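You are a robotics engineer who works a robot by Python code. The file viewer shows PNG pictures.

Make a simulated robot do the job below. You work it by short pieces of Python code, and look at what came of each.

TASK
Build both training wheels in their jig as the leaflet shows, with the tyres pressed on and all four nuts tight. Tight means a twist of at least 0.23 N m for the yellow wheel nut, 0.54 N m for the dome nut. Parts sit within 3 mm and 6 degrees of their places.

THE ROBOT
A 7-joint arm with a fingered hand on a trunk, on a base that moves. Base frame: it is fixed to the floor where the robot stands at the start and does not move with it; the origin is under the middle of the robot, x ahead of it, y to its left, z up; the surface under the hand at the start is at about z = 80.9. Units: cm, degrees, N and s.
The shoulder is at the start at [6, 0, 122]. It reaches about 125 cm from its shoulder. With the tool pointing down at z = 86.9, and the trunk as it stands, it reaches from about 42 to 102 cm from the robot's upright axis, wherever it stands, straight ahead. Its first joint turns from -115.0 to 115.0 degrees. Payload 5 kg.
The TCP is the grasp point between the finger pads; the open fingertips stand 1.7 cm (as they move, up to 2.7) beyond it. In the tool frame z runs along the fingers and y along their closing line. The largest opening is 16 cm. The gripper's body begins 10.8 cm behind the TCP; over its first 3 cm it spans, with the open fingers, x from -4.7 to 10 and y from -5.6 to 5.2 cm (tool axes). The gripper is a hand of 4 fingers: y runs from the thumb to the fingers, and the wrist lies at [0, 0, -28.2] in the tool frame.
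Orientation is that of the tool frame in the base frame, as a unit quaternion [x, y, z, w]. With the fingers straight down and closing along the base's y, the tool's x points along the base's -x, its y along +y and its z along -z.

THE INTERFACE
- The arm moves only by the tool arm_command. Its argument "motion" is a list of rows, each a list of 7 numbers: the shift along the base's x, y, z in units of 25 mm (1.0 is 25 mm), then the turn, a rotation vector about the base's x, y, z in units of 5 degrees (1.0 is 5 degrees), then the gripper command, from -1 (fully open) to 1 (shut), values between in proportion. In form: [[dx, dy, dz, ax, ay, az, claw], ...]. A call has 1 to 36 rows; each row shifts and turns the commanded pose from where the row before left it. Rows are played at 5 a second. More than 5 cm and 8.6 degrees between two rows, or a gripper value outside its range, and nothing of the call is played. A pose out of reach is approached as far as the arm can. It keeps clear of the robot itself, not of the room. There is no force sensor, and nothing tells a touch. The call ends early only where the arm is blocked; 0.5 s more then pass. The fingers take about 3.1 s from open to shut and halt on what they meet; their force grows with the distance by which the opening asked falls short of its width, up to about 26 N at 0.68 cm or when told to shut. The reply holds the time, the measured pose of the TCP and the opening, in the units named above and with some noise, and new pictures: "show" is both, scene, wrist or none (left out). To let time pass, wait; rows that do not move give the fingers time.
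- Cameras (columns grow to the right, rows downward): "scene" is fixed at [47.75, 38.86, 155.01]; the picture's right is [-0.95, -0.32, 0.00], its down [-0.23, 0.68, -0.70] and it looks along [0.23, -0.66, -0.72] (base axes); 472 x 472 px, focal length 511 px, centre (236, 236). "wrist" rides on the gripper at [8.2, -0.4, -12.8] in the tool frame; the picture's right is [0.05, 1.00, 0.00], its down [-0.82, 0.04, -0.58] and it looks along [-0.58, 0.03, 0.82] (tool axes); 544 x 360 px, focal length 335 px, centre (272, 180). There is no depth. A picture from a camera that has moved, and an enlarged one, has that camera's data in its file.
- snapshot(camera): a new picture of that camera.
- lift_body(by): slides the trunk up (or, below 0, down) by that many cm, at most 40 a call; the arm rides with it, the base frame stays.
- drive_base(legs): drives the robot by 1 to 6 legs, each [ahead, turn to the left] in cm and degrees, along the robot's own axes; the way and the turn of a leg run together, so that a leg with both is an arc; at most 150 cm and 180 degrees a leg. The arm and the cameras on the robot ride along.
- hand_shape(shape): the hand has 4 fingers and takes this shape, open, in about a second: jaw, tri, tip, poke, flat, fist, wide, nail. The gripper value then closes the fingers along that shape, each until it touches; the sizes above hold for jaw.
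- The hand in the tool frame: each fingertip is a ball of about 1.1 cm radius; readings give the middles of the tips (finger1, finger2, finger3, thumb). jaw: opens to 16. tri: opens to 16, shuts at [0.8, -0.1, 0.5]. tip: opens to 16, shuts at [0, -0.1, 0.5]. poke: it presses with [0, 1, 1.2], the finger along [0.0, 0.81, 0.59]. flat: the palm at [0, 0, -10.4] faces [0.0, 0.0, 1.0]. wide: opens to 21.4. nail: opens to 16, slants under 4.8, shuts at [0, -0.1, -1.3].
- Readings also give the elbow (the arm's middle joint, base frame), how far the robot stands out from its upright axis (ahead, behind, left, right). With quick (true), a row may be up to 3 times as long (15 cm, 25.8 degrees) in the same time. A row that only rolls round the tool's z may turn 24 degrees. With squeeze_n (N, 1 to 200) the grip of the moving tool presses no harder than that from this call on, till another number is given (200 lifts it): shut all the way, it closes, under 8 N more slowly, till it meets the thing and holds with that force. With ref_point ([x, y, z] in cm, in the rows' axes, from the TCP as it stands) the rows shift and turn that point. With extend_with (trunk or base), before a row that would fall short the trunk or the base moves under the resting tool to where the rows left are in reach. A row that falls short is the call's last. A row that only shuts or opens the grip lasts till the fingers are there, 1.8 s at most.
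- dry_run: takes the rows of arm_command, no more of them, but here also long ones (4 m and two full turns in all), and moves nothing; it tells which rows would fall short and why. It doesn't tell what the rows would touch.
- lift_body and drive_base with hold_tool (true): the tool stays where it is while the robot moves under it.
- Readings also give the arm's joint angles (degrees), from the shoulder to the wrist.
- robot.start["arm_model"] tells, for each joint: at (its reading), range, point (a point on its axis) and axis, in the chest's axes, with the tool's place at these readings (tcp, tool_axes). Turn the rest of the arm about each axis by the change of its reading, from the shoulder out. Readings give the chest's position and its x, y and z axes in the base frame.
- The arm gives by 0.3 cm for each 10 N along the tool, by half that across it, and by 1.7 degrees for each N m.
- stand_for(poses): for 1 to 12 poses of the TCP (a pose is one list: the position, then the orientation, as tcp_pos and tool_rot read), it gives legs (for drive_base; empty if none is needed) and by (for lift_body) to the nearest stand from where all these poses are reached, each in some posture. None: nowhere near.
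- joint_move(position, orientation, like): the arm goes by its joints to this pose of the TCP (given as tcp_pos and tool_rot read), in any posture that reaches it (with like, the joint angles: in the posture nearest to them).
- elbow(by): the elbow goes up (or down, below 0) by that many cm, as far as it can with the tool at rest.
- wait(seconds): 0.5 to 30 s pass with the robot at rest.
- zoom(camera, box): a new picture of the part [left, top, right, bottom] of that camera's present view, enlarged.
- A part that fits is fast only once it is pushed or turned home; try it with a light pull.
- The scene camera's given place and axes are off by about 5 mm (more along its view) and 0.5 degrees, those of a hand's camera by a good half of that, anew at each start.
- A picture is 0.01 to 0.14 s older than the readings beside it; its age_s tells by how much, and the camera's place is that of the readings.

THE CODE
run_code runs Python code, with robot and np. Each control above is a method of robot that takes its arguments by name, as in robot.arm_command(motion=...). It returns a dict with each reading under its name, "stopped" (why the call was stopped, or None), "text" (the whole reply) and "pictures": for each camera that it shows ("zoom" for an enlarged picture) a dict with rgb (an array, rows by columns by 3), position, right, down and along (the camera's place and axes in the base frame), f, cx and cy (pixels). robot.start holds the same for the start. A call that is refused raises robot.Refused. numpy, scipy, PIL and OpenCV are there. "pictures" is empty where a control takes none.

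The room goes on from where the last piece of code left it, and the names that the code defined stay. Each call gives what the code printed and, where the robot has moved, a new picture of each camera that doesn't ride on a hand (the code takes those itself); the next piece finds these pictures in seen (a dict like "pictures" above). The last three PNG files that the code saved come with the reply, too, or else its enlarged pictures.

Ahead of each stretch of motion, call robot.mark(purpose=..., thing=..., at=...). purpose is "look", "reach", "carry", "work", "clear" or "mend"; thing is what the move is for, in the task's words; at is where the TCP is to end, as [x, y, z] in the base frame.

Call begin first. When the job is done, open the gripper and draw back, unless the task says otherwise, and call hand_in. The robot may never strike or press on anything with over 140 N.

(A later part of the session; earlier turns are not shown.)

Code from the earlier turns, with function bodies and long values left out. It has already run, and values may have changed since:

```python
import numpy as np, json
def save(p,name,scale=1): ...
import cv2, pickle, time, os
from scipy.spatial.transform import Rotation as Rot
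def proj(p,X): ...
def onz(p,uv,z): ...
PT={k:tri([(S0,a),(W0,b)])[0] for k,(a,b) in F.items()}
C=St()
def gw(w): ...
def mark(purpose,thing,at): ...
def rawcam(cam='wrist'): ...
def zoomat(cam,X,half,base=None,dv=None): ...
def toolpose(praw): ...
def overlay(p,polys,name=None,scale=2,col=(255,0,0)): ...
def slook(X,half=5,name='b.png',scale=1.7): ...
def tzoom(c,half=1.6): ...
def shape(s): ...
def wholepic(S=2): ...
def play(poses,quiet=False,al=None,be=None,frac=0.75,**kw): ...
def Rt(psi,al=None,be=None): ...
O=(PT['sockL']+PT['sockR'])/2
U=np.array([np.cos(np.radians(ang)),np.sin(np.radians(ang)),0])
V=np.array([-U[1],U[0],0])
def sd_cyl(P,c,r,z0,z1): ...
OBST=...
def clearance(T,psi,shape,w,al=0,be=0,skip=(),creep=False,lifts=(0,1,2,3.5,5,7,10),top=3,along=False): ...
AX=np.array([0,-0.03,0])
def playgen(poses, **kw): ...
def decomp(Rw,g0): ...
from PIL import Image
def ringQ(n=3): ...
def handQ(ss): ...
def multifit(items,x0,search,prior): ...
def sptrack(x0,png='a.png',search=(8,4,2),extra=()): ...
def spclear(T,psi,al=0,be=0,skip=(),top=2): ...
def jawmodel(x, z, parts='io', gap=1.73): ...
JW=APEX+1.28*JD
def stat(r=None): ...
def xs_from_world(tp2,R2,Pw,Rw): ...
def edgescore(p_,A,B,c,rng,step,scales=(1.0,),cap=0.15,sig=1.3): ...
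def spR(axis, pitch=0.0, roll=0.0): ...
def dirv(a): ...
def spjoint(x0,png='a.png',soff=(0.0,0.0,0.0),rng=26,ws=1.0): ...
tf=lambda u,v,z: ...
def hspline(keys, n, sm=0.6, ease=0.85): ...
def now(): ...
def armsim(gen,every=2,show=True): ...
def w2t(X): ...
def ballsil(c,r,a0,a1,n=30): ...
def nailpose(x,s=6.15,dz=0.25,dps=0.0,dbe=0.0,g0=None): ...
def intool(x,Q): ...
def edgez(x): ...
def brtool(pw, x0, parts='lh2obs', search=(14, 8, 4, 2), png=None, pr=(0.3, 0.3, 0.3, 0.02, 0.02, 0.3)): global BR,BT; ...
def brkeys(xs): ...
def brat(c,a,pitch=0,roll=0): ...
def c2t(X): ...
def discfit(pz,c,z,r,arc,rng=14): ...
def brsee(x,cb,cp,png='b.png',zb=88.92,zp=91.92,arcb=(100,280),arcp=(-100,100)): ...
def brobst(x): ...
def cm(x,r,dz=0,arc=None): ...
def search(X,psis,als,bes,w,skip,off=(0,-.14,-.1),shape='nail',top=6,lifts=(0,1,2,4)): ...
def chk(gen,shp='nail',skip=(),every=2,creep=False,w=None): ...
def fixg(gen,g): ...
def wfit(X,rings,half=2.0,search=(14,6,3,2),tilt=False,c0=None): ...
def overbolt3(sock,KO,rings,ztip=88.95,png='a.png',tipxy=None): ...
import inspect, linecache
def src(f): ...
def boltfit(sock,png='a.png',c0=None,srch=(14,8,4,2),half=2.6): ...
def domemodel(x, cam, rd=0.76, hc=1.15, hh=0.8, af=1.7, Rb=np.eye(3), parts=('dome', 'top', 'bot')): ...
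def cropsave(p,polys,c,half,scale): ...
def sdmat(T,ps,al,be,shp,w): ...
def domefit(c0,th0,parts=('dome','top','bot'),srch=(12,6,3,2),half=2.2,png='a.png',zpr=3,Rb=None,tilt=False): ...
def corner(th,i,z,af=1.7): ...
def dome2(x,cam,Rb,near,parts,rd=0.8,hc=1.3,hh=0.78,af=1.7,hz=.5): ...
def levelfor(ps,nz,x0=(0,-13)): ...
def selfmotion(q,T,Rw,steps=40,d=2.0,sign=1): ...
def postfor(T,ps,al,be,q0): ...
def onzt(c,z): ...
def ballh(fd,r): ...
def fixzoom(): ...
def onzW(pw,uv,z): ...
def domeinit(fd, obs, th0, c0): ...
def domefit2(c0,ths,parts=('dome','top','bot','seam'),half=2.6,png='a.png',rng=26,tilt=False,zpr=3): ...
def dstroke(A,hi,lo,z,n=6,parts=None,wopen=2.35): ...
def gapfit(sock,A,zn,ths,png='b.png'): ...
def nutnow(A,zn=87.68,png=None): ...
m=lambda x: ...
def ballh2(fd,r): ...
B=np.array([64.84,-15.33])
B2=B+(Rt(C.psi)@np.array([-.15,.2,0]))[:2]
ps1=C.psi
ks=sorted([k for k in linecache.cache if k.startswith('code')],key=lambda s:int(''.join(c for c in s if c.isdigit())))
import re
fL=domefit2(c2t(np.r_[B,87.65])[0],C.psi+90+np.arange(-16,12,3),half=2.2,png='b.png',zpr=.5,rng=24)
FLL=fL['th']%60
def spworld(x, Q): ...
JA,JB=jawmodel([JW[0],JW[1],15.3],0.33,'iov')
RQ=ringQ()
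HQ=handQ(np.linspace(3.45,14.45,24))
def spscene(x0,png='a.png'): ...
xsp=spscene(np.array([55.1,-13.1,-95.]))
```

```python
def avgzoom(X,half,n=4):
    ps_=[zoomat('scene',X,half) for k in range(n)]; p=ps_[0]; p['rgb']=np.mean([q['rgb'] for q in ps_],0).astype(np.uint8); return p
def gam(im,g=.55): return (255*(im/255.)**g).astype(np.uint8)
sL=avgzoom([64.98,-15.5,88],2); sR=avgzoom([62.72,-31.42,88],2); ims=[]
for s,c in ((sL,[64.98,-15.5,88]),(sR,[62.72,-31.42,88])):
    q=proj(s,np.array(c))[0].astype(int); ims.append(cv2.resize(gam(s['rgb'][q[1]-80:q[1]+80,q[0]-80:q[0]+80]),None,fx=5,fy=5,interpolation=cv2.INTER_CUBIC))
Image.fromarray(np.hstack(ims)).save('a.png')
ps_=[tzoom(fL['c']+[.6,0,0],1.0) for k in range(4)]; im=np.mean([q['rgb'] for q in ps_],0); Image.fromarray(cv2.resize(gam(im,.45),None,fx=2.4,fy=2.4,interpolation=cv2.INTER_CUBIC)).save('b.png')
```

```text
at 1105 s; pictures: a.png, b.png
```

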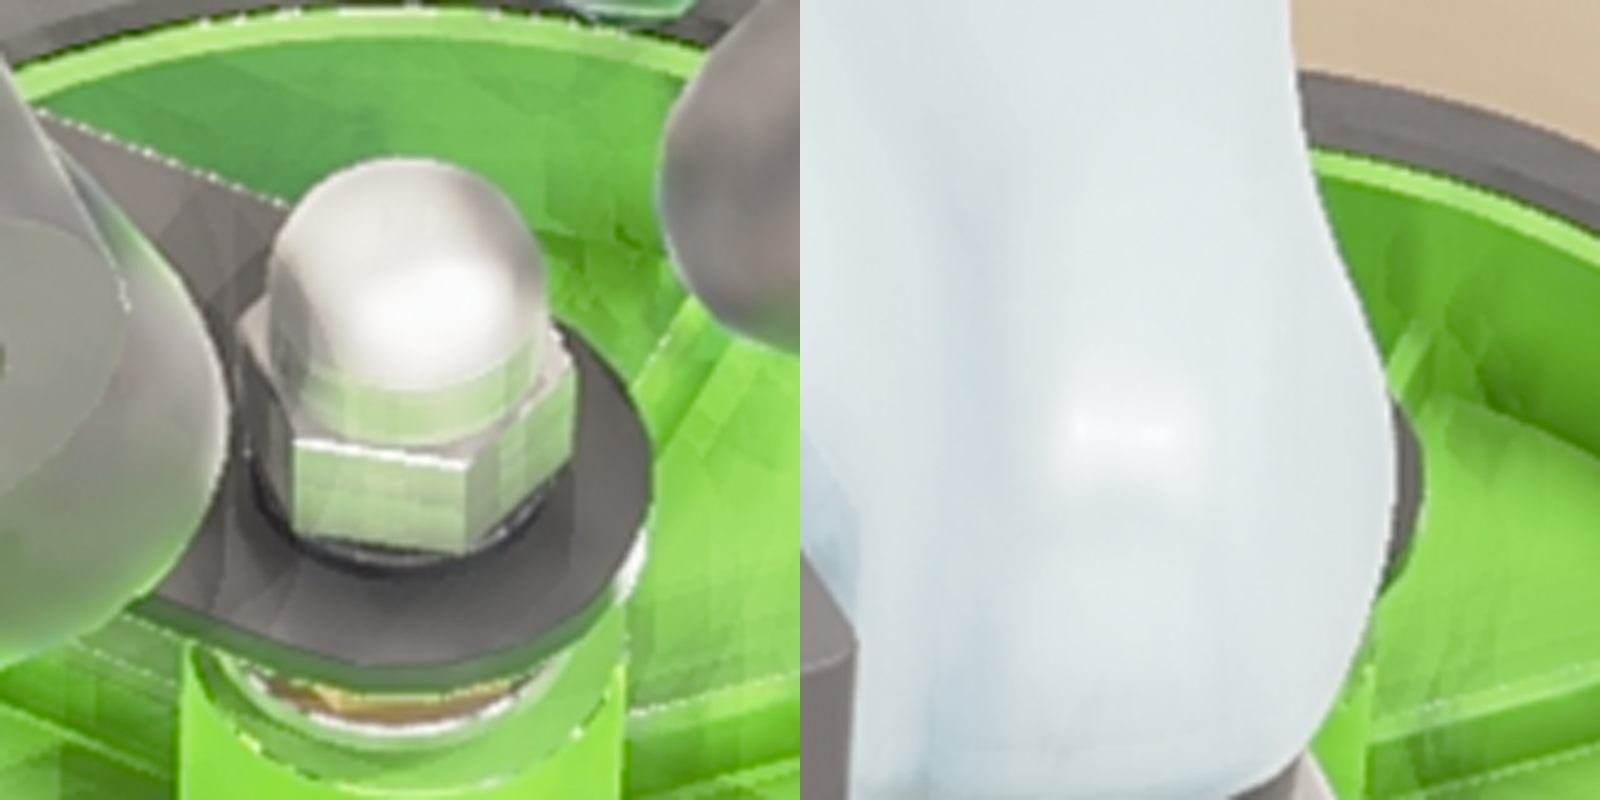

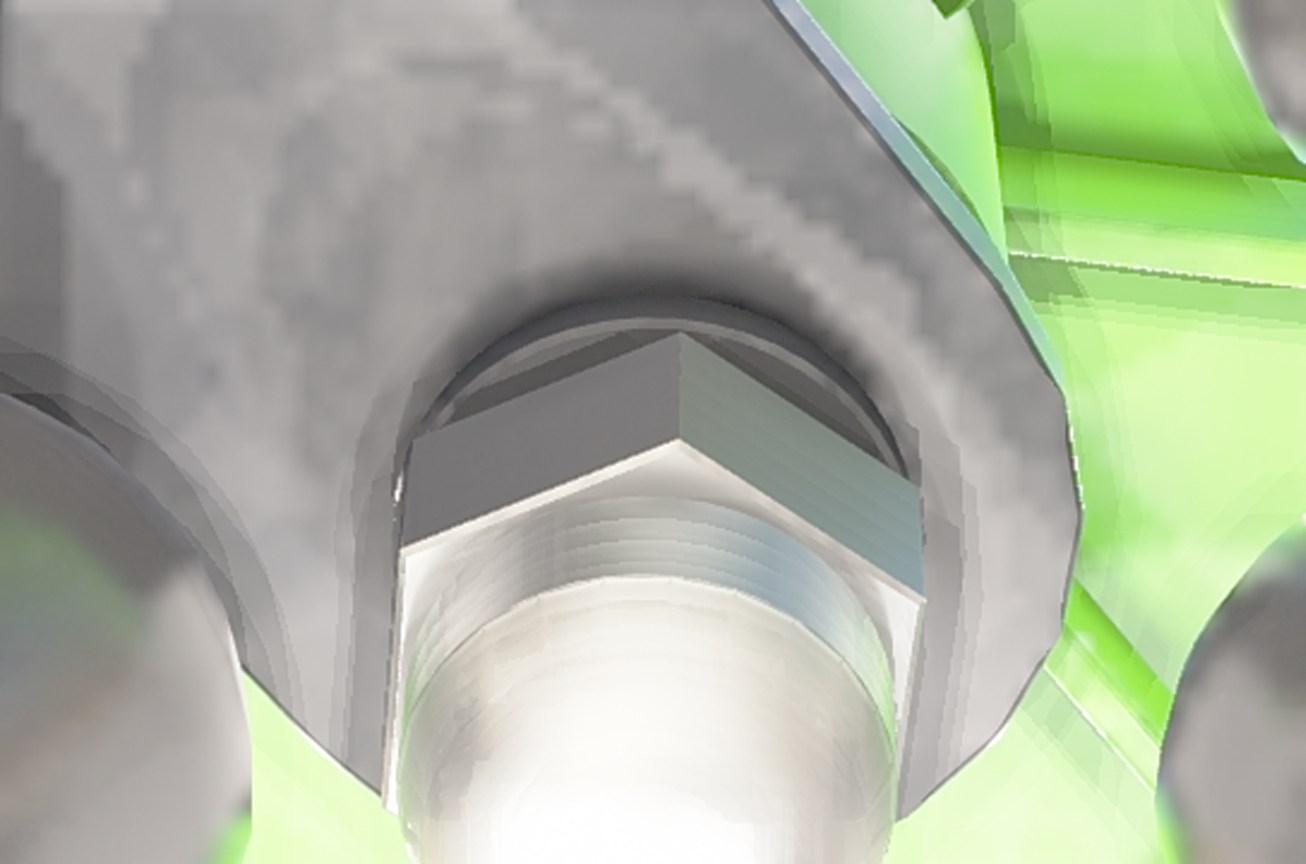

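```python
Bn=(C.p+Rt(C.psi)@(fL['c']+[0,.1,0]))[:2]; print(Bn); OFFM=np.array([0,-.03,.5])
def leanpose(Axy,z,ps,be,al=0): return (np.r_[Axy,z]-Rt(ps,al,be)@OFFM,ps,al,be)
ps1=-171.3; g=gw(2.4); ps0_=C.psi; z0=C.p[2]-.5; gen=[]
for t in (.08,.21,.35,.49,.63,.77,.9,1.):
    gen.append((*leanpose(Bn,z0+.05 if t<.8 else z0+.05+(88.47-z0-.05)*(t-.77)/.23,ps0_+(ps1-ps0_)*t,12*min(1,t*1.1)),g))
armsim(gen); mark('work','dome nut',gen[-1][0]); r=playgen(gen); print(r['fingertips'])
def nutnow2(Axy,zn,th0,png='a.png',rng=26,d=12):
    import io,contextlib
    with contextlib.redirect_stdout(io.StringIO()): fd=domefit2(c2t(np.r_[Axy,zn])[0],th0+np.arange(-d,d+1,3),half=2.2,png=png,zpr=.5,rng=rng)
    print('   psi',round(C.psi,1),'nut flats',round(fd['th']%60,1),'axis at balls (tool)',(fd['c']+fd['R'].T@[0,0,.75]).round(2)); return fd
f0=nutnow2(Bn,87.65,38.7)
```

```text
[ 64.673 -15.405]
  max step 0.2 cm 8.2 deg | min gap 53.1 min elbow z 151 end j [  0.  41. -21. 120.  64.  20.   6.] min|j6| 20
t=1106.9 cmd=[ 64.575 -15.45   88.959] psi=-171.3 err=[0.035 0.06  0.151] dpsi=0.18 tilt=[  1.48 -11.66] w=2.48 j=[-0.9, 41.3, -21.8, 120.0, 64.3, 20.8, 5.8] 
[[2.98, 2.27, 0.59], [0.0, 2.19, 0.55], [-3.03, 2.24, 0.57], [-0.09, -2.44, 0.38]]
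   psi -171.3 nut flats 38.7 axis at balls (tool) [-0.09  0.05  0.68]
at 1107 s; pictures: scene, a.png
```

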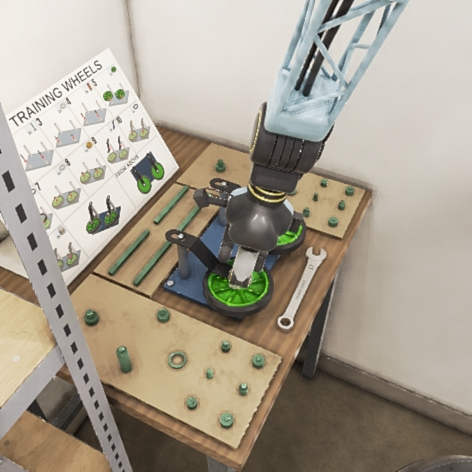

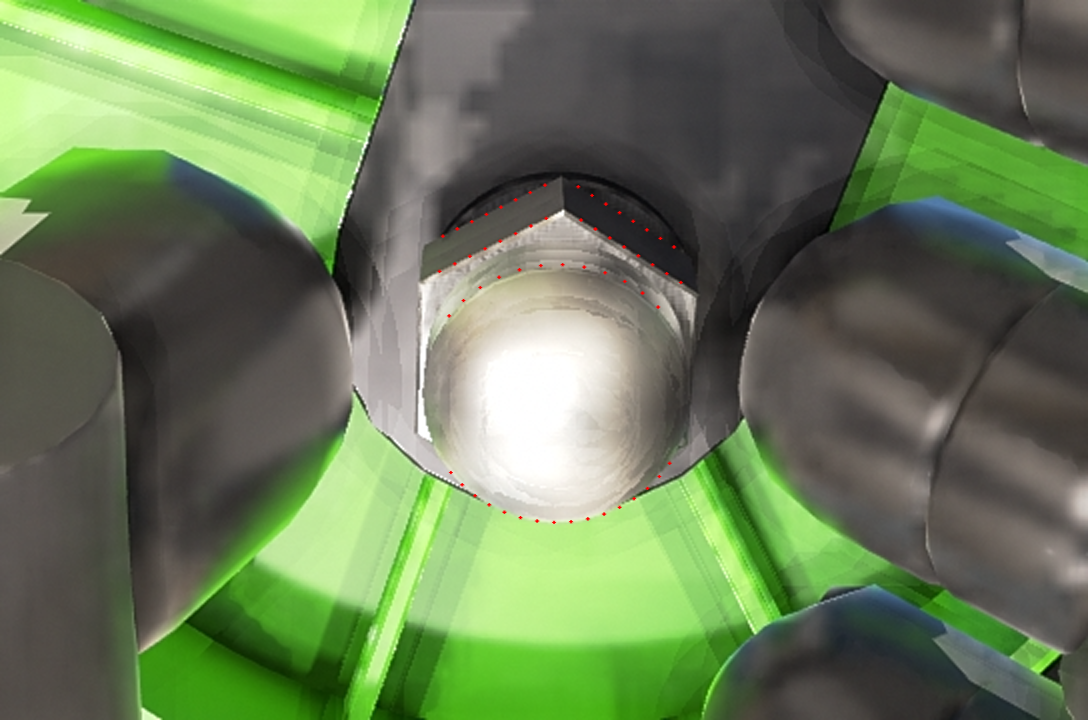

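```python
Bn=Bn+(Rt(C.psi,0,0)@np.array([-.05,.12,0]))[:2]; zb=88.33
r=playgen([(*leanpose(Bn,zb,ps1,12),g),(*leanpose(Bn,zb,ps1,12),1.0)],squeeze_n=14); print(r['fingertips']); f0=nutnow2(Bn,87.65,38.7,png='b.png')
r=playgen([(*leanpose(Bn,zb,ps1-d,12),1.0) for d in (5,12,20,26)]); print(r['fingertips']); f1=nutnow2(Bn,87.65,25,d=18)
```

```text
t=1108.1 cmd=[ 64.544 -15.577  88.819] psi=-171.3 err=[ 0.046 -0.113  0.111] dpsi=0.18 tilt=[  1.59 -11.65] w=1.24 j=[-0.6, 41.4, -21.7, 120.0, 64.5, 20.7, 5.6] 
[[3.02, 1.26, 0.58], [0.01, 1.85, 0.66], [-3.0, 0.86, 0.71], [-0.08, -2.12, 0.32]]
   psi -171.3 nut flats 39.1 axis at balls (tool) [ 0.02 -0.15  0.67]
t=1109.4 cmd=[ 64.534 -15.529  88.819] psi=-197.3 err=[-0.214 -0.021  0.561] dpsi=-0.17 tilt=[ -3.46 -11.23] w=0.58 j=[-9.7, 42.8, -29.5, 121.0, 67.8, 19.7, 32.2] 
[[2.93, 0.4, 0.39], [-0.04, 1.42, 0.57], [-2.92, -0.2, 0.27], [0.06, -1.01, -0.18]]
   psi -197.3 nut flats 11.6 axis at balls (tool) [-0.14 -0.38  0.04]
at 1109 s; pictures: scene, b.png, a.png
```

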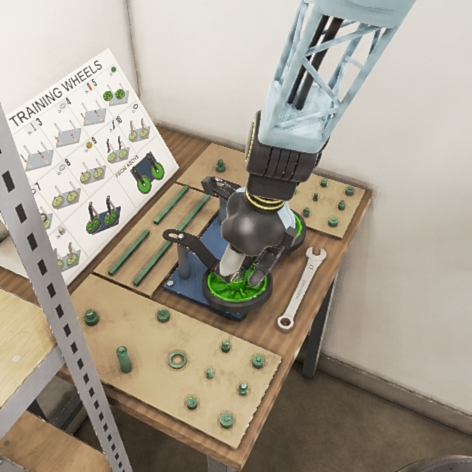

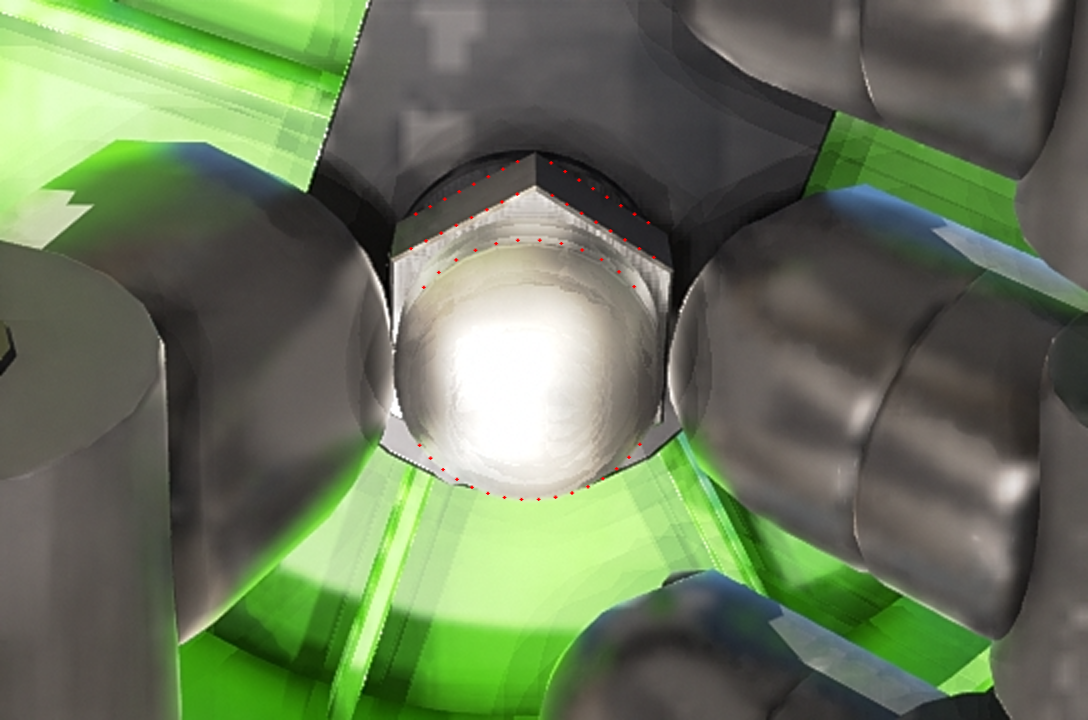

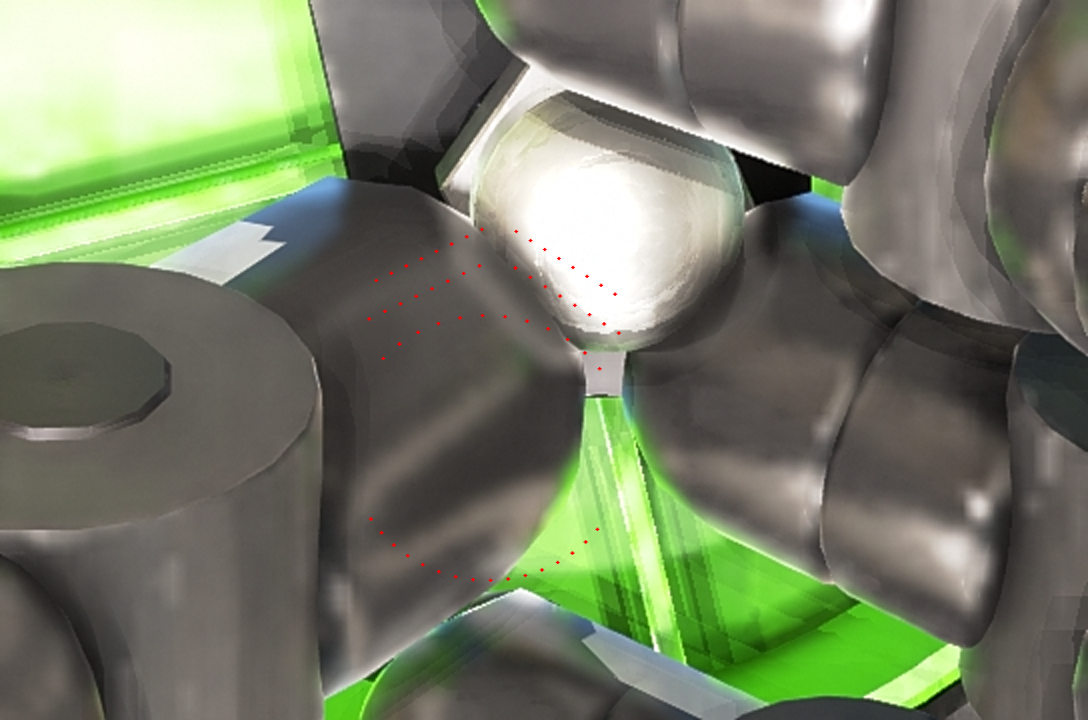

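```python
g=gw(2.7); p0=C.p.copy(); a=(C.psi,C.al,C.be); mark('clear','dome nut',p0+[0,0,6])
r=playgen([(p0+[0,0,.3],*a,gw(1.2)),(p0+[0,0,.5],*a,g),(p0+[0,0,.5],*a,g)]); print(r['fingertips'])
f1=nutnow2(Bn,87.65,38,d=18,rng=40); slook([70,-16.5,88],8,'b.png',2)
```

```text
t=1110.4 cmd=[ 64.534 -15.529  89.319] psi=-197.3 err=[ 0.046 -0.051  0.191] dpsi=-0.05 tilt=[ -3.54 -11.11] w=2.68 j=[-10.1, 42.7, -30.1, 120.8, 66.9, 20.2, 33.0] 
[[3.03, 2.32, 0.62], [-0.06, 2.39, 0.62], [-3.02, 2.26, 0.58], [-0.04, -2.55, 0.43]]
   psi -197.3 nut flats 38.6 axis at balls (tool) [-0.14 -0.16  1.13]
at 1110 s; pictures: scene, a.png, b.png
```

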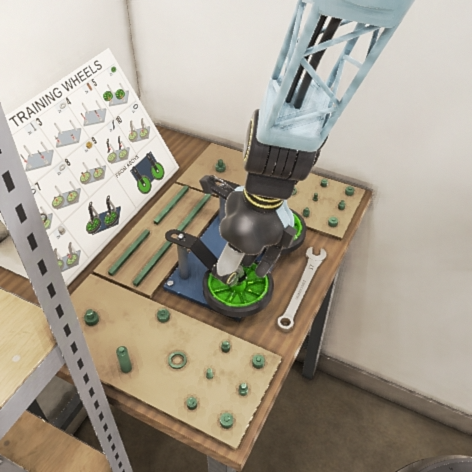

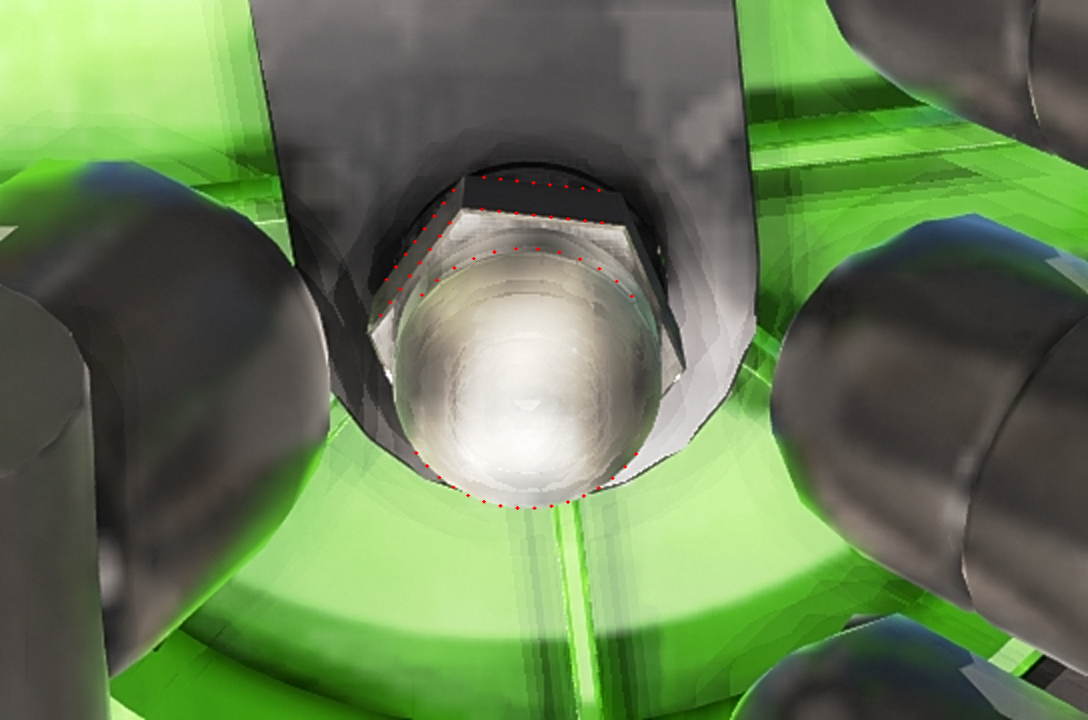

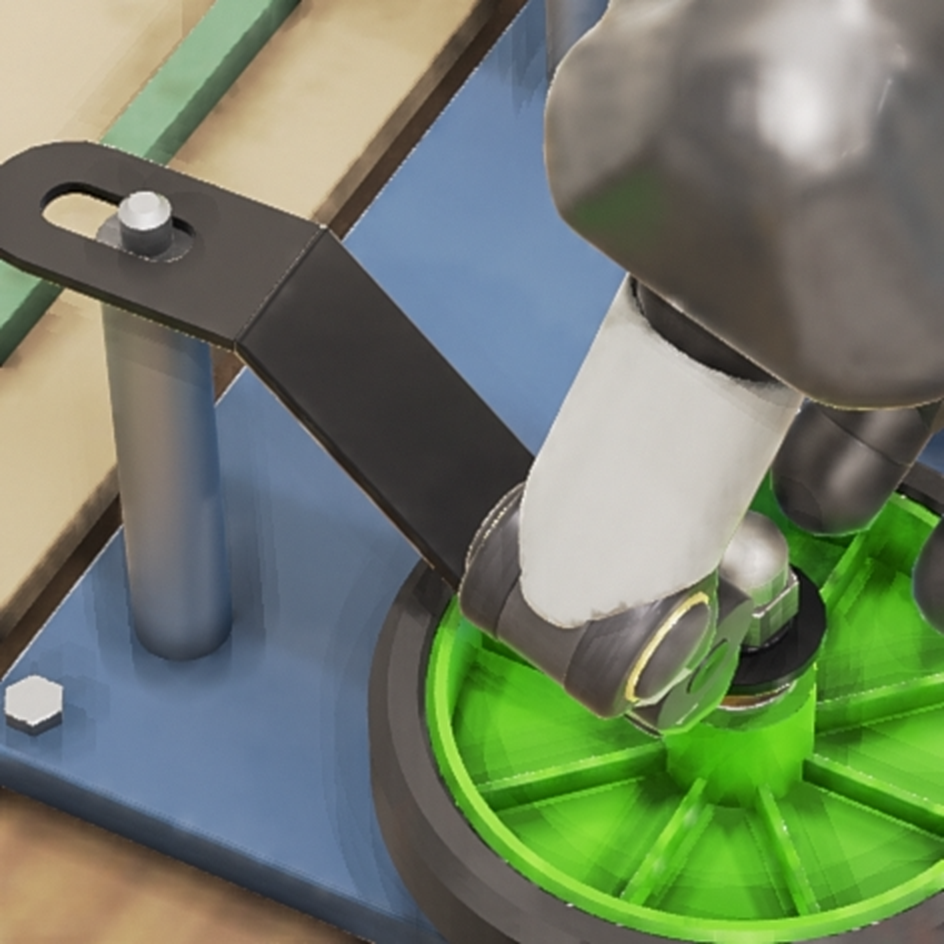

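```python
FLL=38.6; OBST['dL']=lambda P:sd_cyl(P,PT['sockL'],.98,87,89.7)
psS=xsp[2]-180; Pc=spworld(xsp,[9.2,0,0])[0]; TS=np.r_[Pc[:2],80.0]-Rt(psS,0,0)@np.array([0,-.12,0]); print(psS,TS)
for al in (0,4,8):
    for w_ in (2.7,0.6): print(al,w_,clearance(TS+[0,0,.05],psS,'nail',w_,al,0,lifts=(0,1,2,3,4,5,6,7,8),top=4,creep=w_<1))
print(clearance(np.r_[53.87,-22.11,80.]+[-.19,.33,-.15],80.9,'nail',2.8,0,0,lifts=(0,1,2,3,4,5,6,7,8),top=4))
g=gw(2.7); P1=np.array([63.5,-16.5,94.5]); up1=fixg(hspline([now(),(C.p+[0,0,3],C.psi-5,0,8,g),(P1,-215,0,4,g)],6),g); armsim(up1)
print(clearance(P1,-215,'nail',16,0,4,lifts=(-1,0),top=3))
keys=[(P1,-215,0,4,g),(np.array([57,-20.5,93.]),-262,0,0,g),(TS+[-.5,0,10],psS,0,0,g),(TS+[-.1,0,4.5],psS,0,0,g)]
gen=fixg(hspline(keys,18,sm=1.5),g)
for k,(T,ps_,al_,be_,_) in enumerate(gen): print(T.round(1),round(ps_),clearance(T,ps_,'nail',max(2.7,16-k*1.0),al_,be_,lifts=(0,),top=2))
```

```text
-275.8073323312949 [ 54.287 -22.164  80.   ]
0 2.7 [(0.37, 'wheelL', 'thumb'), (0.62, 'wheelR', 'thumb'), (0.96, 'plate', 'thumb'), (4.9, 'bkL', 'thumb')]
0 0.6 [(0.57, 'wheelL', 'thumb'), (0.77, 'wheelR', 'thumb'), (1.74, 'plate', 'thumb'), (5.04, 'bkL', 'thumb')]
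4 2.7 [(0.63, 'wheelL', 'thumb'), (0.84, 'wheelR', 'thumb'), (1.31, 'plate', 'thumb'), (4.99, 'bkL', 'thumb')]
4 0.6 [(0.76, 'wheelL', 'thumb'), (0.93, 'wheelR', 'thumb'), (2.11, 'plate', 'thumb'), (5.17, 'bkL', 'thumb')]
8 2.7 [(0.91, 'wheelL', 'thumb'), (1.06, 'wheelR', 'thumb'), (1.68, 'plate', 'thumb'), (5.16, 'bkL', 'thumb')]
8 0.6 [(1.05, 'wheelL', 'thumb'), (1.18, 'wheelR', 'thumb'), (2.48, 'plate', 'thumb'), (5.34, 'bkL', 'thumb')]
[(0.68, 'wheelL', 'thumb'), (0.7, 'wheelR', 'thumb'), (1.39, 'plate', 'thumb'), (5.15, 'bkL', 'thumb')]
  max step 1.4 cm 5.6 deg | min gap 59.8 min elbow z 155 end j [-21.  45. -47. 116.  54.  38.  64.] min|j6| 22
[(5.71, 'dR', 'idle'), (6.17, 'wheelR', 'idle'), (7.17, 'dL', 'thumb')]
[ 63.3 -16.6  94.5] -216 [(6.72, 'dR', 'idle'), (7.18, 'wheelR', 'idle')]
[ 62.9 -16.8  94.4] -219 [(6.93, 'dL', 'thumb'), (7.09, 'dR', 'idle')]
[ 62.4 -17.2  94.3] -223 [(6.14, 'dL', 'thumb'), (6.68, 'wheelL', 'thumb')]
[ 61.8 -17.5  94.1] -227 [(5.33, 'dL', 'thumb'), (5.9, 'wheelL', 'thumb')]
[ 61.  -18.   93.9] -233 [(4.62, 'dL', 'thumb'), (5.22, 'wheelL', 'thumb')]
[ 60.2 -18.5  93.7] -239 [(4.19, 'dL', 'thumb'), (4.8, 'wheelL', 'thumb')]
[ 59.3 -19.1  93.5] -245 [(3.99, 'dL', 'thumb'), (4.59, 'wheelL', 'thumb')]
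[ 58.4 -19.6  93.3] -252 [(4.02, 'dL', 'thumb'), (4.62, 'wheelL', 'thumb')]
[ 57.4 -20.2  93. ] -259 [(4.5, 'dL', 'thumb'), (5.06, 'wheelL', 'thumb')]
[ 56.3 -20.8  92.3] -265 [(4.97, 'dL', 'thumb'), (5.48, 'wheelL', 'thumb')]
[ 55.2 -21.4  91.3] -270 [(5.52, 'dL', 'thumb'), (5.85, 'wheelL', 'thumb')]
[ 54.4 -21.9  90.1] -273 [(5.32, 'wheelL', 'thumb'), (5.72, 'wheelR', 'thumb')]
[ 54.  -22.1  88.9] -275 [(4.61, 'wheelL', 'thumb'), (4.72, 'wheelR', 'thumb')]
[ 54.  -22.2  87.6] -276 [(3.73, 'wheelL', 'thumb'), (3.76, 'wheelR', 'thumb')]
[ 54.  -22.2  86.4] -276 [(2.87, 'wheelL', 'thumb'), (2.89, 'wheelR', 'thumb')]
[ 54.1 -22.2  85.5] -276 [(2.23, 'wheelL', 'thumb'), (2.27, 'wheelR', 'thumb')]
[ 54.2 -22.2  84.8] -276 [(1.86, 'wheelL', 'thumb'), (1.91, 'wheelR', 'thumb')]
[ 54.2 -22.2  84.5] -276 [(1.7, 'wheelL', 'thumb'), (1.76, 'wheelR', 'thumb')]
at 1110 s; pictures: none, as the robot has not moved
```

```python
r=playgen(up1); pL=avgzoom([64.98,-15.5,88],2)
mark('reach','spanner',TS); shape('nail'); armsim(gen); r=playgen(gen); stat(); print(r['fingertips'])
base=rawcam(); tp,R=toolpose(base)
Rw=spR(xsp[2]+15.3,-0.67,0); x0=xs_from_world(C.p,Rt(C.psi),spworld(xsp,[9.25,0,0])[0],Rw); print(x0.round(2))
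XS=spjoint(x0,rng=20); XS=sptrack(XS,png='b.png',search=(5,3,2))
sR=avgzoom([62.72,-31.42,88],2); sL=avgzoom([64.98,-15.5,88],2); ims=[]
for s,c in ((sL,[64.98,-15.5,88]),(sR,[62.72,-31.42,88])):
    q=proj(s,np.array(c))[0].astype(int); ims.append(cv2.resize(gam(s['rgb'][q[1]-80:q[1]+80,q[0]-80:q[0]+80]),None,fx=5,fy=5,interpolation=cv2.INTER_CUBIC))
Image.fromarray(np.hstack(ims)).save('c.png')
```

```text
t=1112.1 cmd=[ 63.5 -16.5  94.5] psi=-215.0 err=[-0.01 -0.04  0.08] dpsi=0.05 tilt=[-2.19 -3.15] w=2.7 j=[-21.5, 45.2, -47.4, 116.4, 53.8, 38.4, 64.3] 
  max step 1.6 cm 6.8 deg | min gap 63.7 min elbow z 147 end j [-15.  57. -49. 122.  75.  40.  98.] min|j6| 39
t=1116.9 cmd=[ 54.187 -22.164  84.5  ] psi=-275.8 err=[-0.037 -0.166  0.03 ] dpsi=-0.03 tilt=[ 0.08 -0.09] w=2.51 j=[-15.1, 56.6, -48.7, 122.4, 74.9, 40.5, 98.5] 
  elbow [48.52, 8.23, 147.1] wall gap 63.7 chest [0.07, -0.06, 122.0] out [63.4, 31.0, 35.0, 35.0]
[[3.04, 12.49, -1.54], [0.04, 2.41, -1.17], [-2.98, 12.4, -1.4], [-0.01, -2.6, -1.47]]
[ 0.04 -0.22  3.96 -0.   -0.67  0.  ]
spanner [ 0.015 -0.003  4.106  0.003 -0.047 -0.776] rms 0.24 jaw [ 9.6   -0.39   4.119] score 1.09
spanner [ 0.014 -0.003  4.108  0.005 -0.059 -0.75 ] rms 0.25 jaw [ 9.599 -0.39   4.123] score 1.09
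spanner [ 0.016 -0.003  4.105  0.003 -0.045 -0.774] rms 0.25 jaw [ 9.6   -0.39   4.118] score 1.09
spanner [-0.08  -0.006  4.208  0.076 -0.109  0.183] rms 0.18 jaw [ 9.505 -0.381  4.225]
at 1117 s; pictures: scene, a.png, b.png, c.png
```

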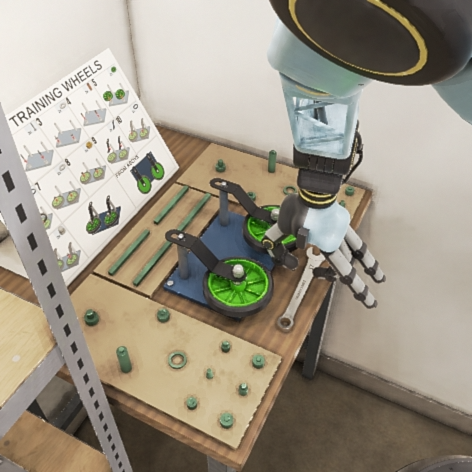

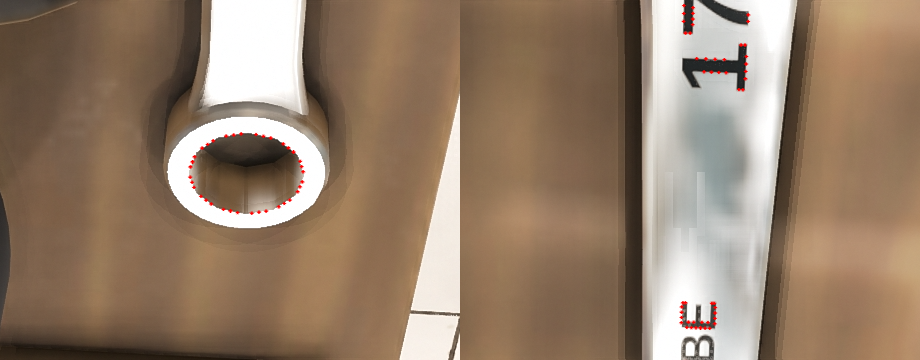

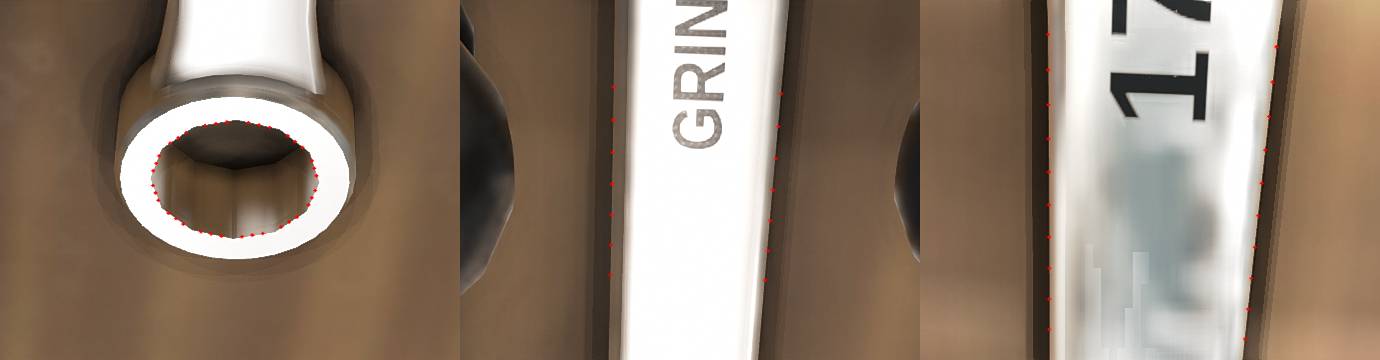

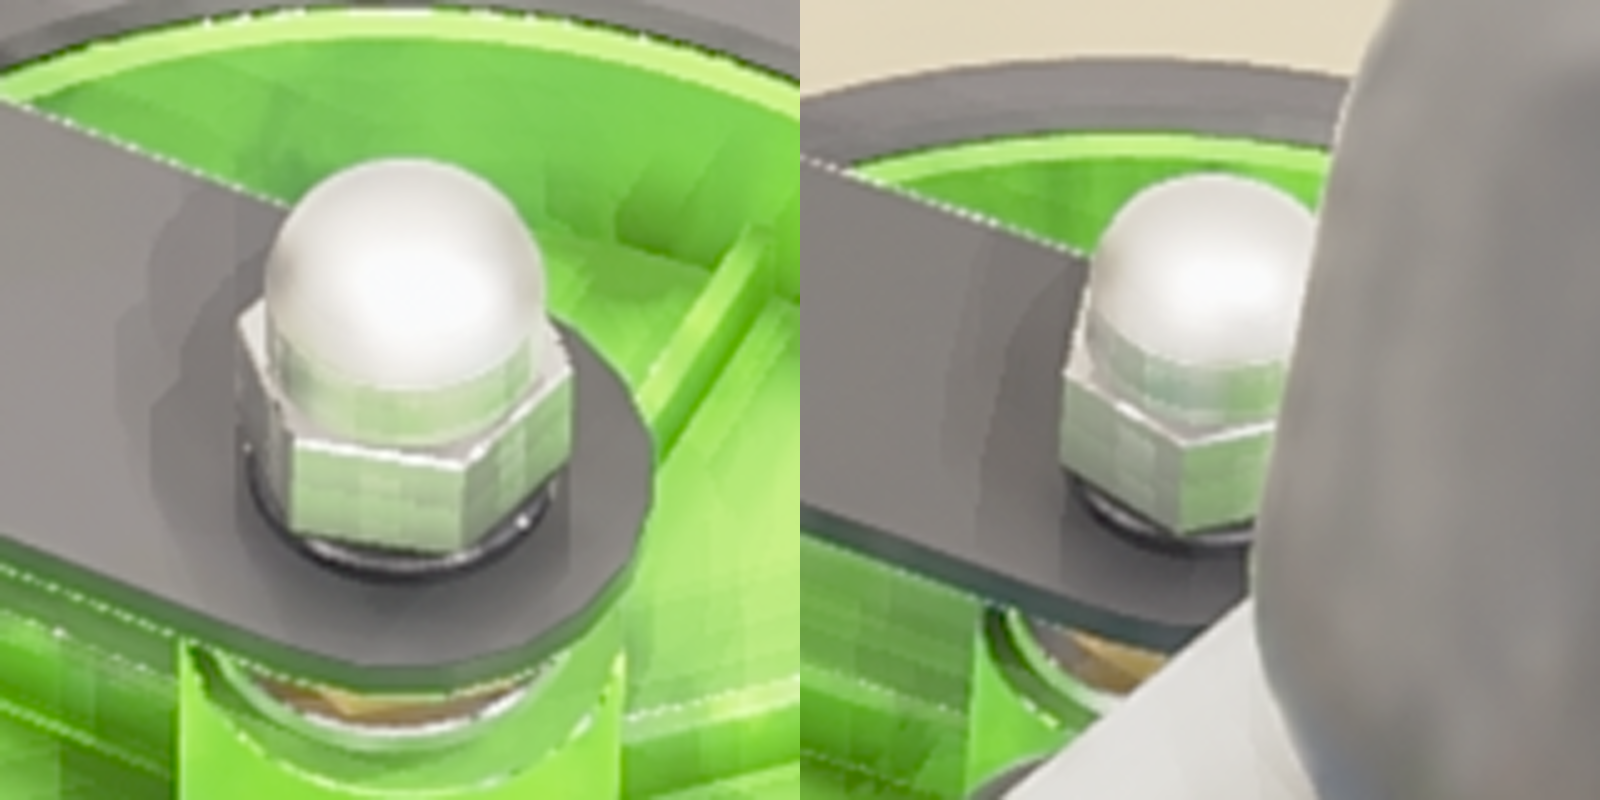

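```python
T=C.p+Rt(C.psi)@np.array([-0.07,0.12,0]); T[2]=79.95; a=(C.psi,0,0); g=C.g
r=playgen(fixg(hspline([now(),(T+[0,0,2.5],*a,g),(T,*a,g)],7),g)); print(r['fingertips'])
XS=spjoint([0,-.12,-.45,0,-.3,0],rng=20)
if abs(XS[0])<.3 and abs(XS[1]+.12)<.3 and XS[2]<-.3:
    r=playgen([(T,*a,1.0)]*3,squeeze_n=13); print(r['fingertips']); XS=spjoint(XS,rng=20); save(tzoom([-.1,-.15,-.6],2.2),'b.png',2)
```

```text
t=1118.7 cmd=[ 54.074 -22.082  79.95 ] psi=-275.8 err=[ 0.006 -0.088  0.05 ] dpsi=-0.03 tilt=[-0.09 -0.08] w=2.51 j=[-12.6, 60.5, -44.6, 121.3, 80.9, 38.3, 94.3] 
[[3.04, 12.49, -1.54], [0.04, 2.41, -1.17], [-2.98, 12.4, -1.4], [-0.01, -2.6, -1.47]]
spanner [ 0.061 -0.15  -0.54  -0.023 -0.315 -0.745] rms 0.21 jaw [ 9.645 -0.542 -0.483] score 1.23
spanner [ 0.061 -0.151 -0.541 -0.023 -0.31  -0.678] rms 0.21 jaw [ 9.646 -0.542 -0.484] score 1.23
spanner [ 0.061 -0.151 -0.54  -0.024 -0.312 -0.752] rms 0.22 jaw [ 9.645 -0.543 -0.483] score 1.23
t=1120.4 cmd=[ 54.074 -22.082  79.95 ] psi=-275.8 err=[ 0.036 -0.068  0.1  ] dpsi=-0.03 tilt=[ 0.08 -0.09] w=1.02 j=[-12.7, 60.5, -44.7, 121.3, 80.8, 38.4, 94.3] 
[[3.05, 11.4, -0.65], [0.1, 1.41, -1.22], [-2.95, 11.31, -0.53], [-0.01, -1.99, -1.41]]
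spanner [ 0.111 -0.233 -0.511  0.04  -0.198 -0.336] rms 0.24 jaw [ 9.695 -0.614 -0.476] score 1.21
spanner [ 0.11  -0.233 -0.511  0.041 -0.203 -0.34 ] rms 0.24 jaw [ 9.695 -0.614 -0.475] score 1.21
spanner [ 0.111 -0.233 -0.511  0.043 -0.202 -0.296] rms 0.25 jaw [ 9.695 -0.614 -0.475] score 1.21
at 1120 s; pictures: scene, a.png, b.png
```

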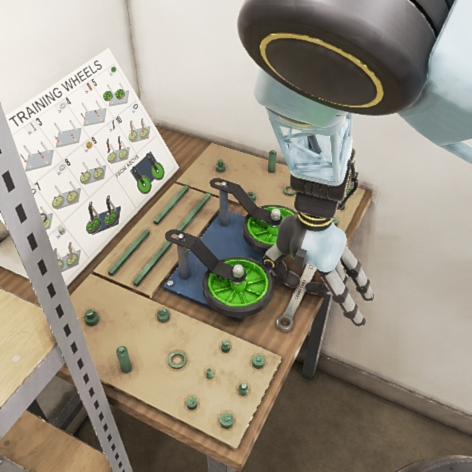

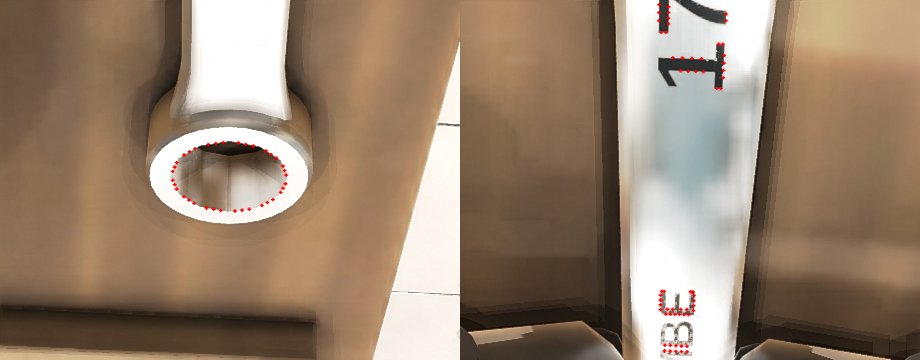

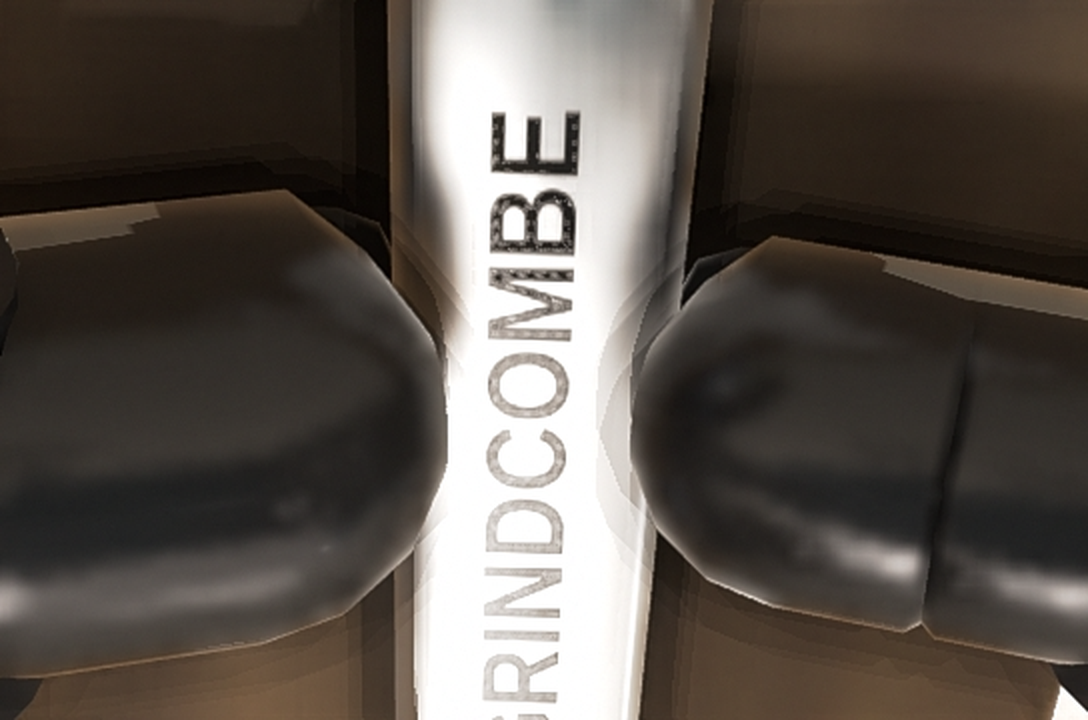

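```python
for l in C.log:
    if 640<l[0]<800:
        v=decomp(Rot.from_quat(l[5]),[l[2],20,0]); print(l[0],l[1].round(1),np.round(v).astype(int),np.round(np.array(l[4])-l[1],1))
```

```text
640.5 [ 54.1 -22.3  86.4] [-224   46    4] [ 0.  -0.1  0.2]
644.8 [ 53.3 -18.9  86.3] [-160   48    3] [-0.1 -0.1  0. ]
646.1 [ 54.  -18.5  86.3] [-161   49    3] [-0.2 -0.1  0.3]
647.1 [ 54.5 -18.   86.3] [-161   50    2] [-0.1 -0.1  0.1]
648.2 [ 54.2 -16.2  86.3] [-171   50    2] [-0.1 -0.1  0.1]
654.2 [ 54.6 -12.5  86.3] [-191   50    2] [-0.1 -0.   0. ]
658.2 [56.2 -9.2 86.3] [-211   50    1] [-0.1 -0.1 -0. ]
665.9 [58.6 -6.8 86.3] [-229   50    2] [-0.1 -0.   0.2]
669.8 [61.2 -5.4 86.3] [-245   50    2] [-0.2 -0.2  0.1]
680.5 [ 53.  -14.4  86.3] [-183   52    3] [-0.1 -0.2  0. ]
681.8 [ 53.8 -13.9  86.3] [-184   51    3] [-0.1 -0.   0.1]
685.4 [61.5 -4.8 86.3] [-248   51    3] [-0.1 -0.2  0. ]
694.2 [60.  -3.5 86.6] [-247   54    3] [ 0. -0. -0.]
701.0 [ 52.5 -13.5  86.7] [-188   58    1] [-0.  -0.2 -0.1]
705.1 [ 53.9 -13.2  86.7] [-188   58    1] [-0.  -0.2  0.1]
709.1 [55.7 -8.9 86.4] [-211   54    2] [-0.1 -0.2 -0. ]
719.5 [ 54.1 -11.6  84.4] [-200    0    3] [ 0.1 -0.1  0.1]
720.6 [54.8 -9.7 84.7] [-210    0    2] [ 0.1 -0.1  0.1]
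721.7 [55.9 -8.  85.1] [-220    0    0] [ 0.  -0.1  0.1]
722.7 [57.3 -6.6 85.5] [-230    0   -2] [-0.  -0.1  0.1]
723.8 [59.  -5.4 85.5] [-240    0   -2] [ 0.  -0.2  0.1]
725.0 [60.8 -4.5 85.5] [-250    0   -2] [ 0.2 -0.1  0.1]
726.1 [62.7 -4.  85.5] [-260    0   -2] [ 0.  -0.1  0.1]
727.1 [64.8 -3.8 85.5] [-270    0   -2] [-0.  -0.1  0.1]
728.2 [66.8 -4.  85.5] [-280    0   -2] [-0.1 -0.1  0.1]
729.1 [68.7 -4.5 85.5] [-290    0   -2] [-0.1 -0.  -0. ]
730.1 [70.6 -5.3 85.5] [-300    0   -2] [ 0.1 -0.1  0.2]
731.7 [72.3 -6.5 85.5] [-310    0   -2] [-0.  -0.2  0.1]
734.3 [72.9 -7.2 85.7] [-310   25    1] [-0.1 -0.2  0.1]
736.0 [73.2 -7.5 86.3] [-311   49    4] [ 0.  -0.2  0.2]
744.3 [73.1 -7.4 86.5] [-311   51    4] [ 0.1 -0.2  0.1]
748.6 [73.8 -5.8 86.8] [-311   51    4] [-0.1 -0.2  0.2]
757.8 [ 52.1 -10.9  86.2] [-199   19    5] [-0.  -0.2  0.1]
760.0 [ 51.8 -13.1  86.6] [-188   53    3] [-0.1 -0.1 -0.1]
761.9 [ 51.8 -13.7  86.4] [-192   49    2] [ 0.  -0.1  0.1]
763.7 [ 53.3 -13.1  86.2] [-193   47    3] [-0.  -0.2  0.1]
767.5 [ 53.9 -12.1  84.4] [-197    0    4] [-0.  -0.3  0.2]
778.7 [ 54.2 -11.2  84.5] [-202    0    3] [-0.  -0.2  0.2]
779.9 [ 54.6 -10.3  84.6] [-207    0    3] [-0.1 -0.3  0.1]
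783.7 [55.6 -8.5 84.9] [-217    0    1] [-0.1 -0.3  0.2]
787.4 [56.2 -7.7 84.9] [-222    0    1] [-0.  -0.3  0. ]
790.3 [56.9 -7.  85. ] [-227    0    1] [-0.2 -0.2  0.1]
794.0 [57.7 -6.3 85. ] [-232    0    0] [-0.  -0.3  0. ]
at 1120 s; pictures: none, as the robot has not moved
```

```python
p0=C.p.copy(); psP=-278.1; TP=tf(-5.1,-1.7,0)-Rt(psP,0,0)@np.array([0,-.22,0]); TP[2]=86.5; a=(C.psi,0,0)
keys=[now(),(p0+[0,0,5.5],*a,1),(np.r_[(p0*.6+TP*.4)[:2],87.2],psP,0,0,1),(np.r_[TP[:2],87.0],psP,0,0,1),(TP,psP,0,0,1)]
gen=fixg(hspline(keys,16,sm=.8),1.0); armsim(gen)
for T,ps_,al_,be_,_ in gen[1::2]: print(T.round(1),clearance(T,ps_,'nail',.9,0,0,lifts=(0,),top=2,creep=True),spclear(T,ps_,0,0,top=1))
mark('carry','spanner',TP-[0,0,.7]); r=playgen(gen); print(r['fingertips'])
XS=spjoint(XS+[0,0,.15,0,0,0],rng=20); save(wholepic(2),'b.png'); slook([58.5,-24,86],11,'c.png',2)
```

```text
max step 1.0 cm 0.7 deg | min gap 62.9 min elbow z 144 end j [-15.  58. -52. 116.  70.  45. 107.] min|j6| 38
[ 54.1 -22.1  80.6] [(0.62, 'wheelL', 'thumb'), (0.91, 'wheelR', 'thumb')] [(2.73, 'wheelR', 'sp12')]
[ 54.1 -22.1  81.9] [(1.08, 'wheelL', 'thumb'), (1.32, 'wheelR', 'thumb')] [(1.5, 'wheelR', 'sp12')]
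[ 54.1 -22.1  83.7] [(1.8, 'wheelL', 'thumb'), (1.96, 'wheelR', 'thumb')] [(0.71, 'wheelR', 'sp12')]
[ 54.4 -22.2  85.5] [(2.5, 'wheelR', 'thumb'), (2.6, 'wheelL', 'thumb')] [(0.49, 'wheelR', 'sp12')]
[ 55.6 -22.9  86.8] [(2.65, 'wheelR', 'thumb'), (3.34, 'wheelL', 'thumb')] [(1.02, 'wheelR', 'sp12')]
[ 57.  -23.6  87.1] [(2.14, 'wheelR', 'thumb'), (3.52, 'wheelL', 'thumb')] [(1.26, 'wheelR', 'sp12')]
[ 58.  -24.1  86.8] [(1.45, 'wheelR', 'thumb'), (3.36, 'wheelL', 'thumb')] [(0.98, 'wheelR', 'sp12')]
[ 58.3 -24.3  86.5] [(1.06, 'wheelR', 'thumb'), (3.2, 'wheelL', 'thumb')] [(0.68, 'wheelR', 'sp12')]
t=1124.2 cmd=[ 58.306 -24.295  86.5  ] psi=-278.1 err=[ 0.044 -0.115  0.11 ] dpsi=0.23 tilt=[-0.  0.] w=0.75 j=[-14.8, 57.7, -51.1, 116.2, 69.7, 44.7, 106.8] 
[[2.97, 9.58, 0.43], [-0.04, 1.37, -1.11], [-3.01, 10.33, 0.21], [0.04, -1.87, -1.37]]
spanner [ 0.115 -0.169 -0.392 -0.34   0.089  5.025] rms 0.26 jaw [ 9.697 -0.612 -0.441] score 1.23
spanner [ 0.115 -0.169 -0.391 -0.337  0.084  5.062] rms 0.27 jaw [ 9.697 -0.612 -0.439] score 1.23
spanner [ 0.114 -0.169 -0.39  -0.334  0.08   5.02 ] rms 0.27 jaw [ 9.696 -0.611 -0.438] score 1.23
at 1124 s; pictures: scene, a.png, b.png, c.png
```

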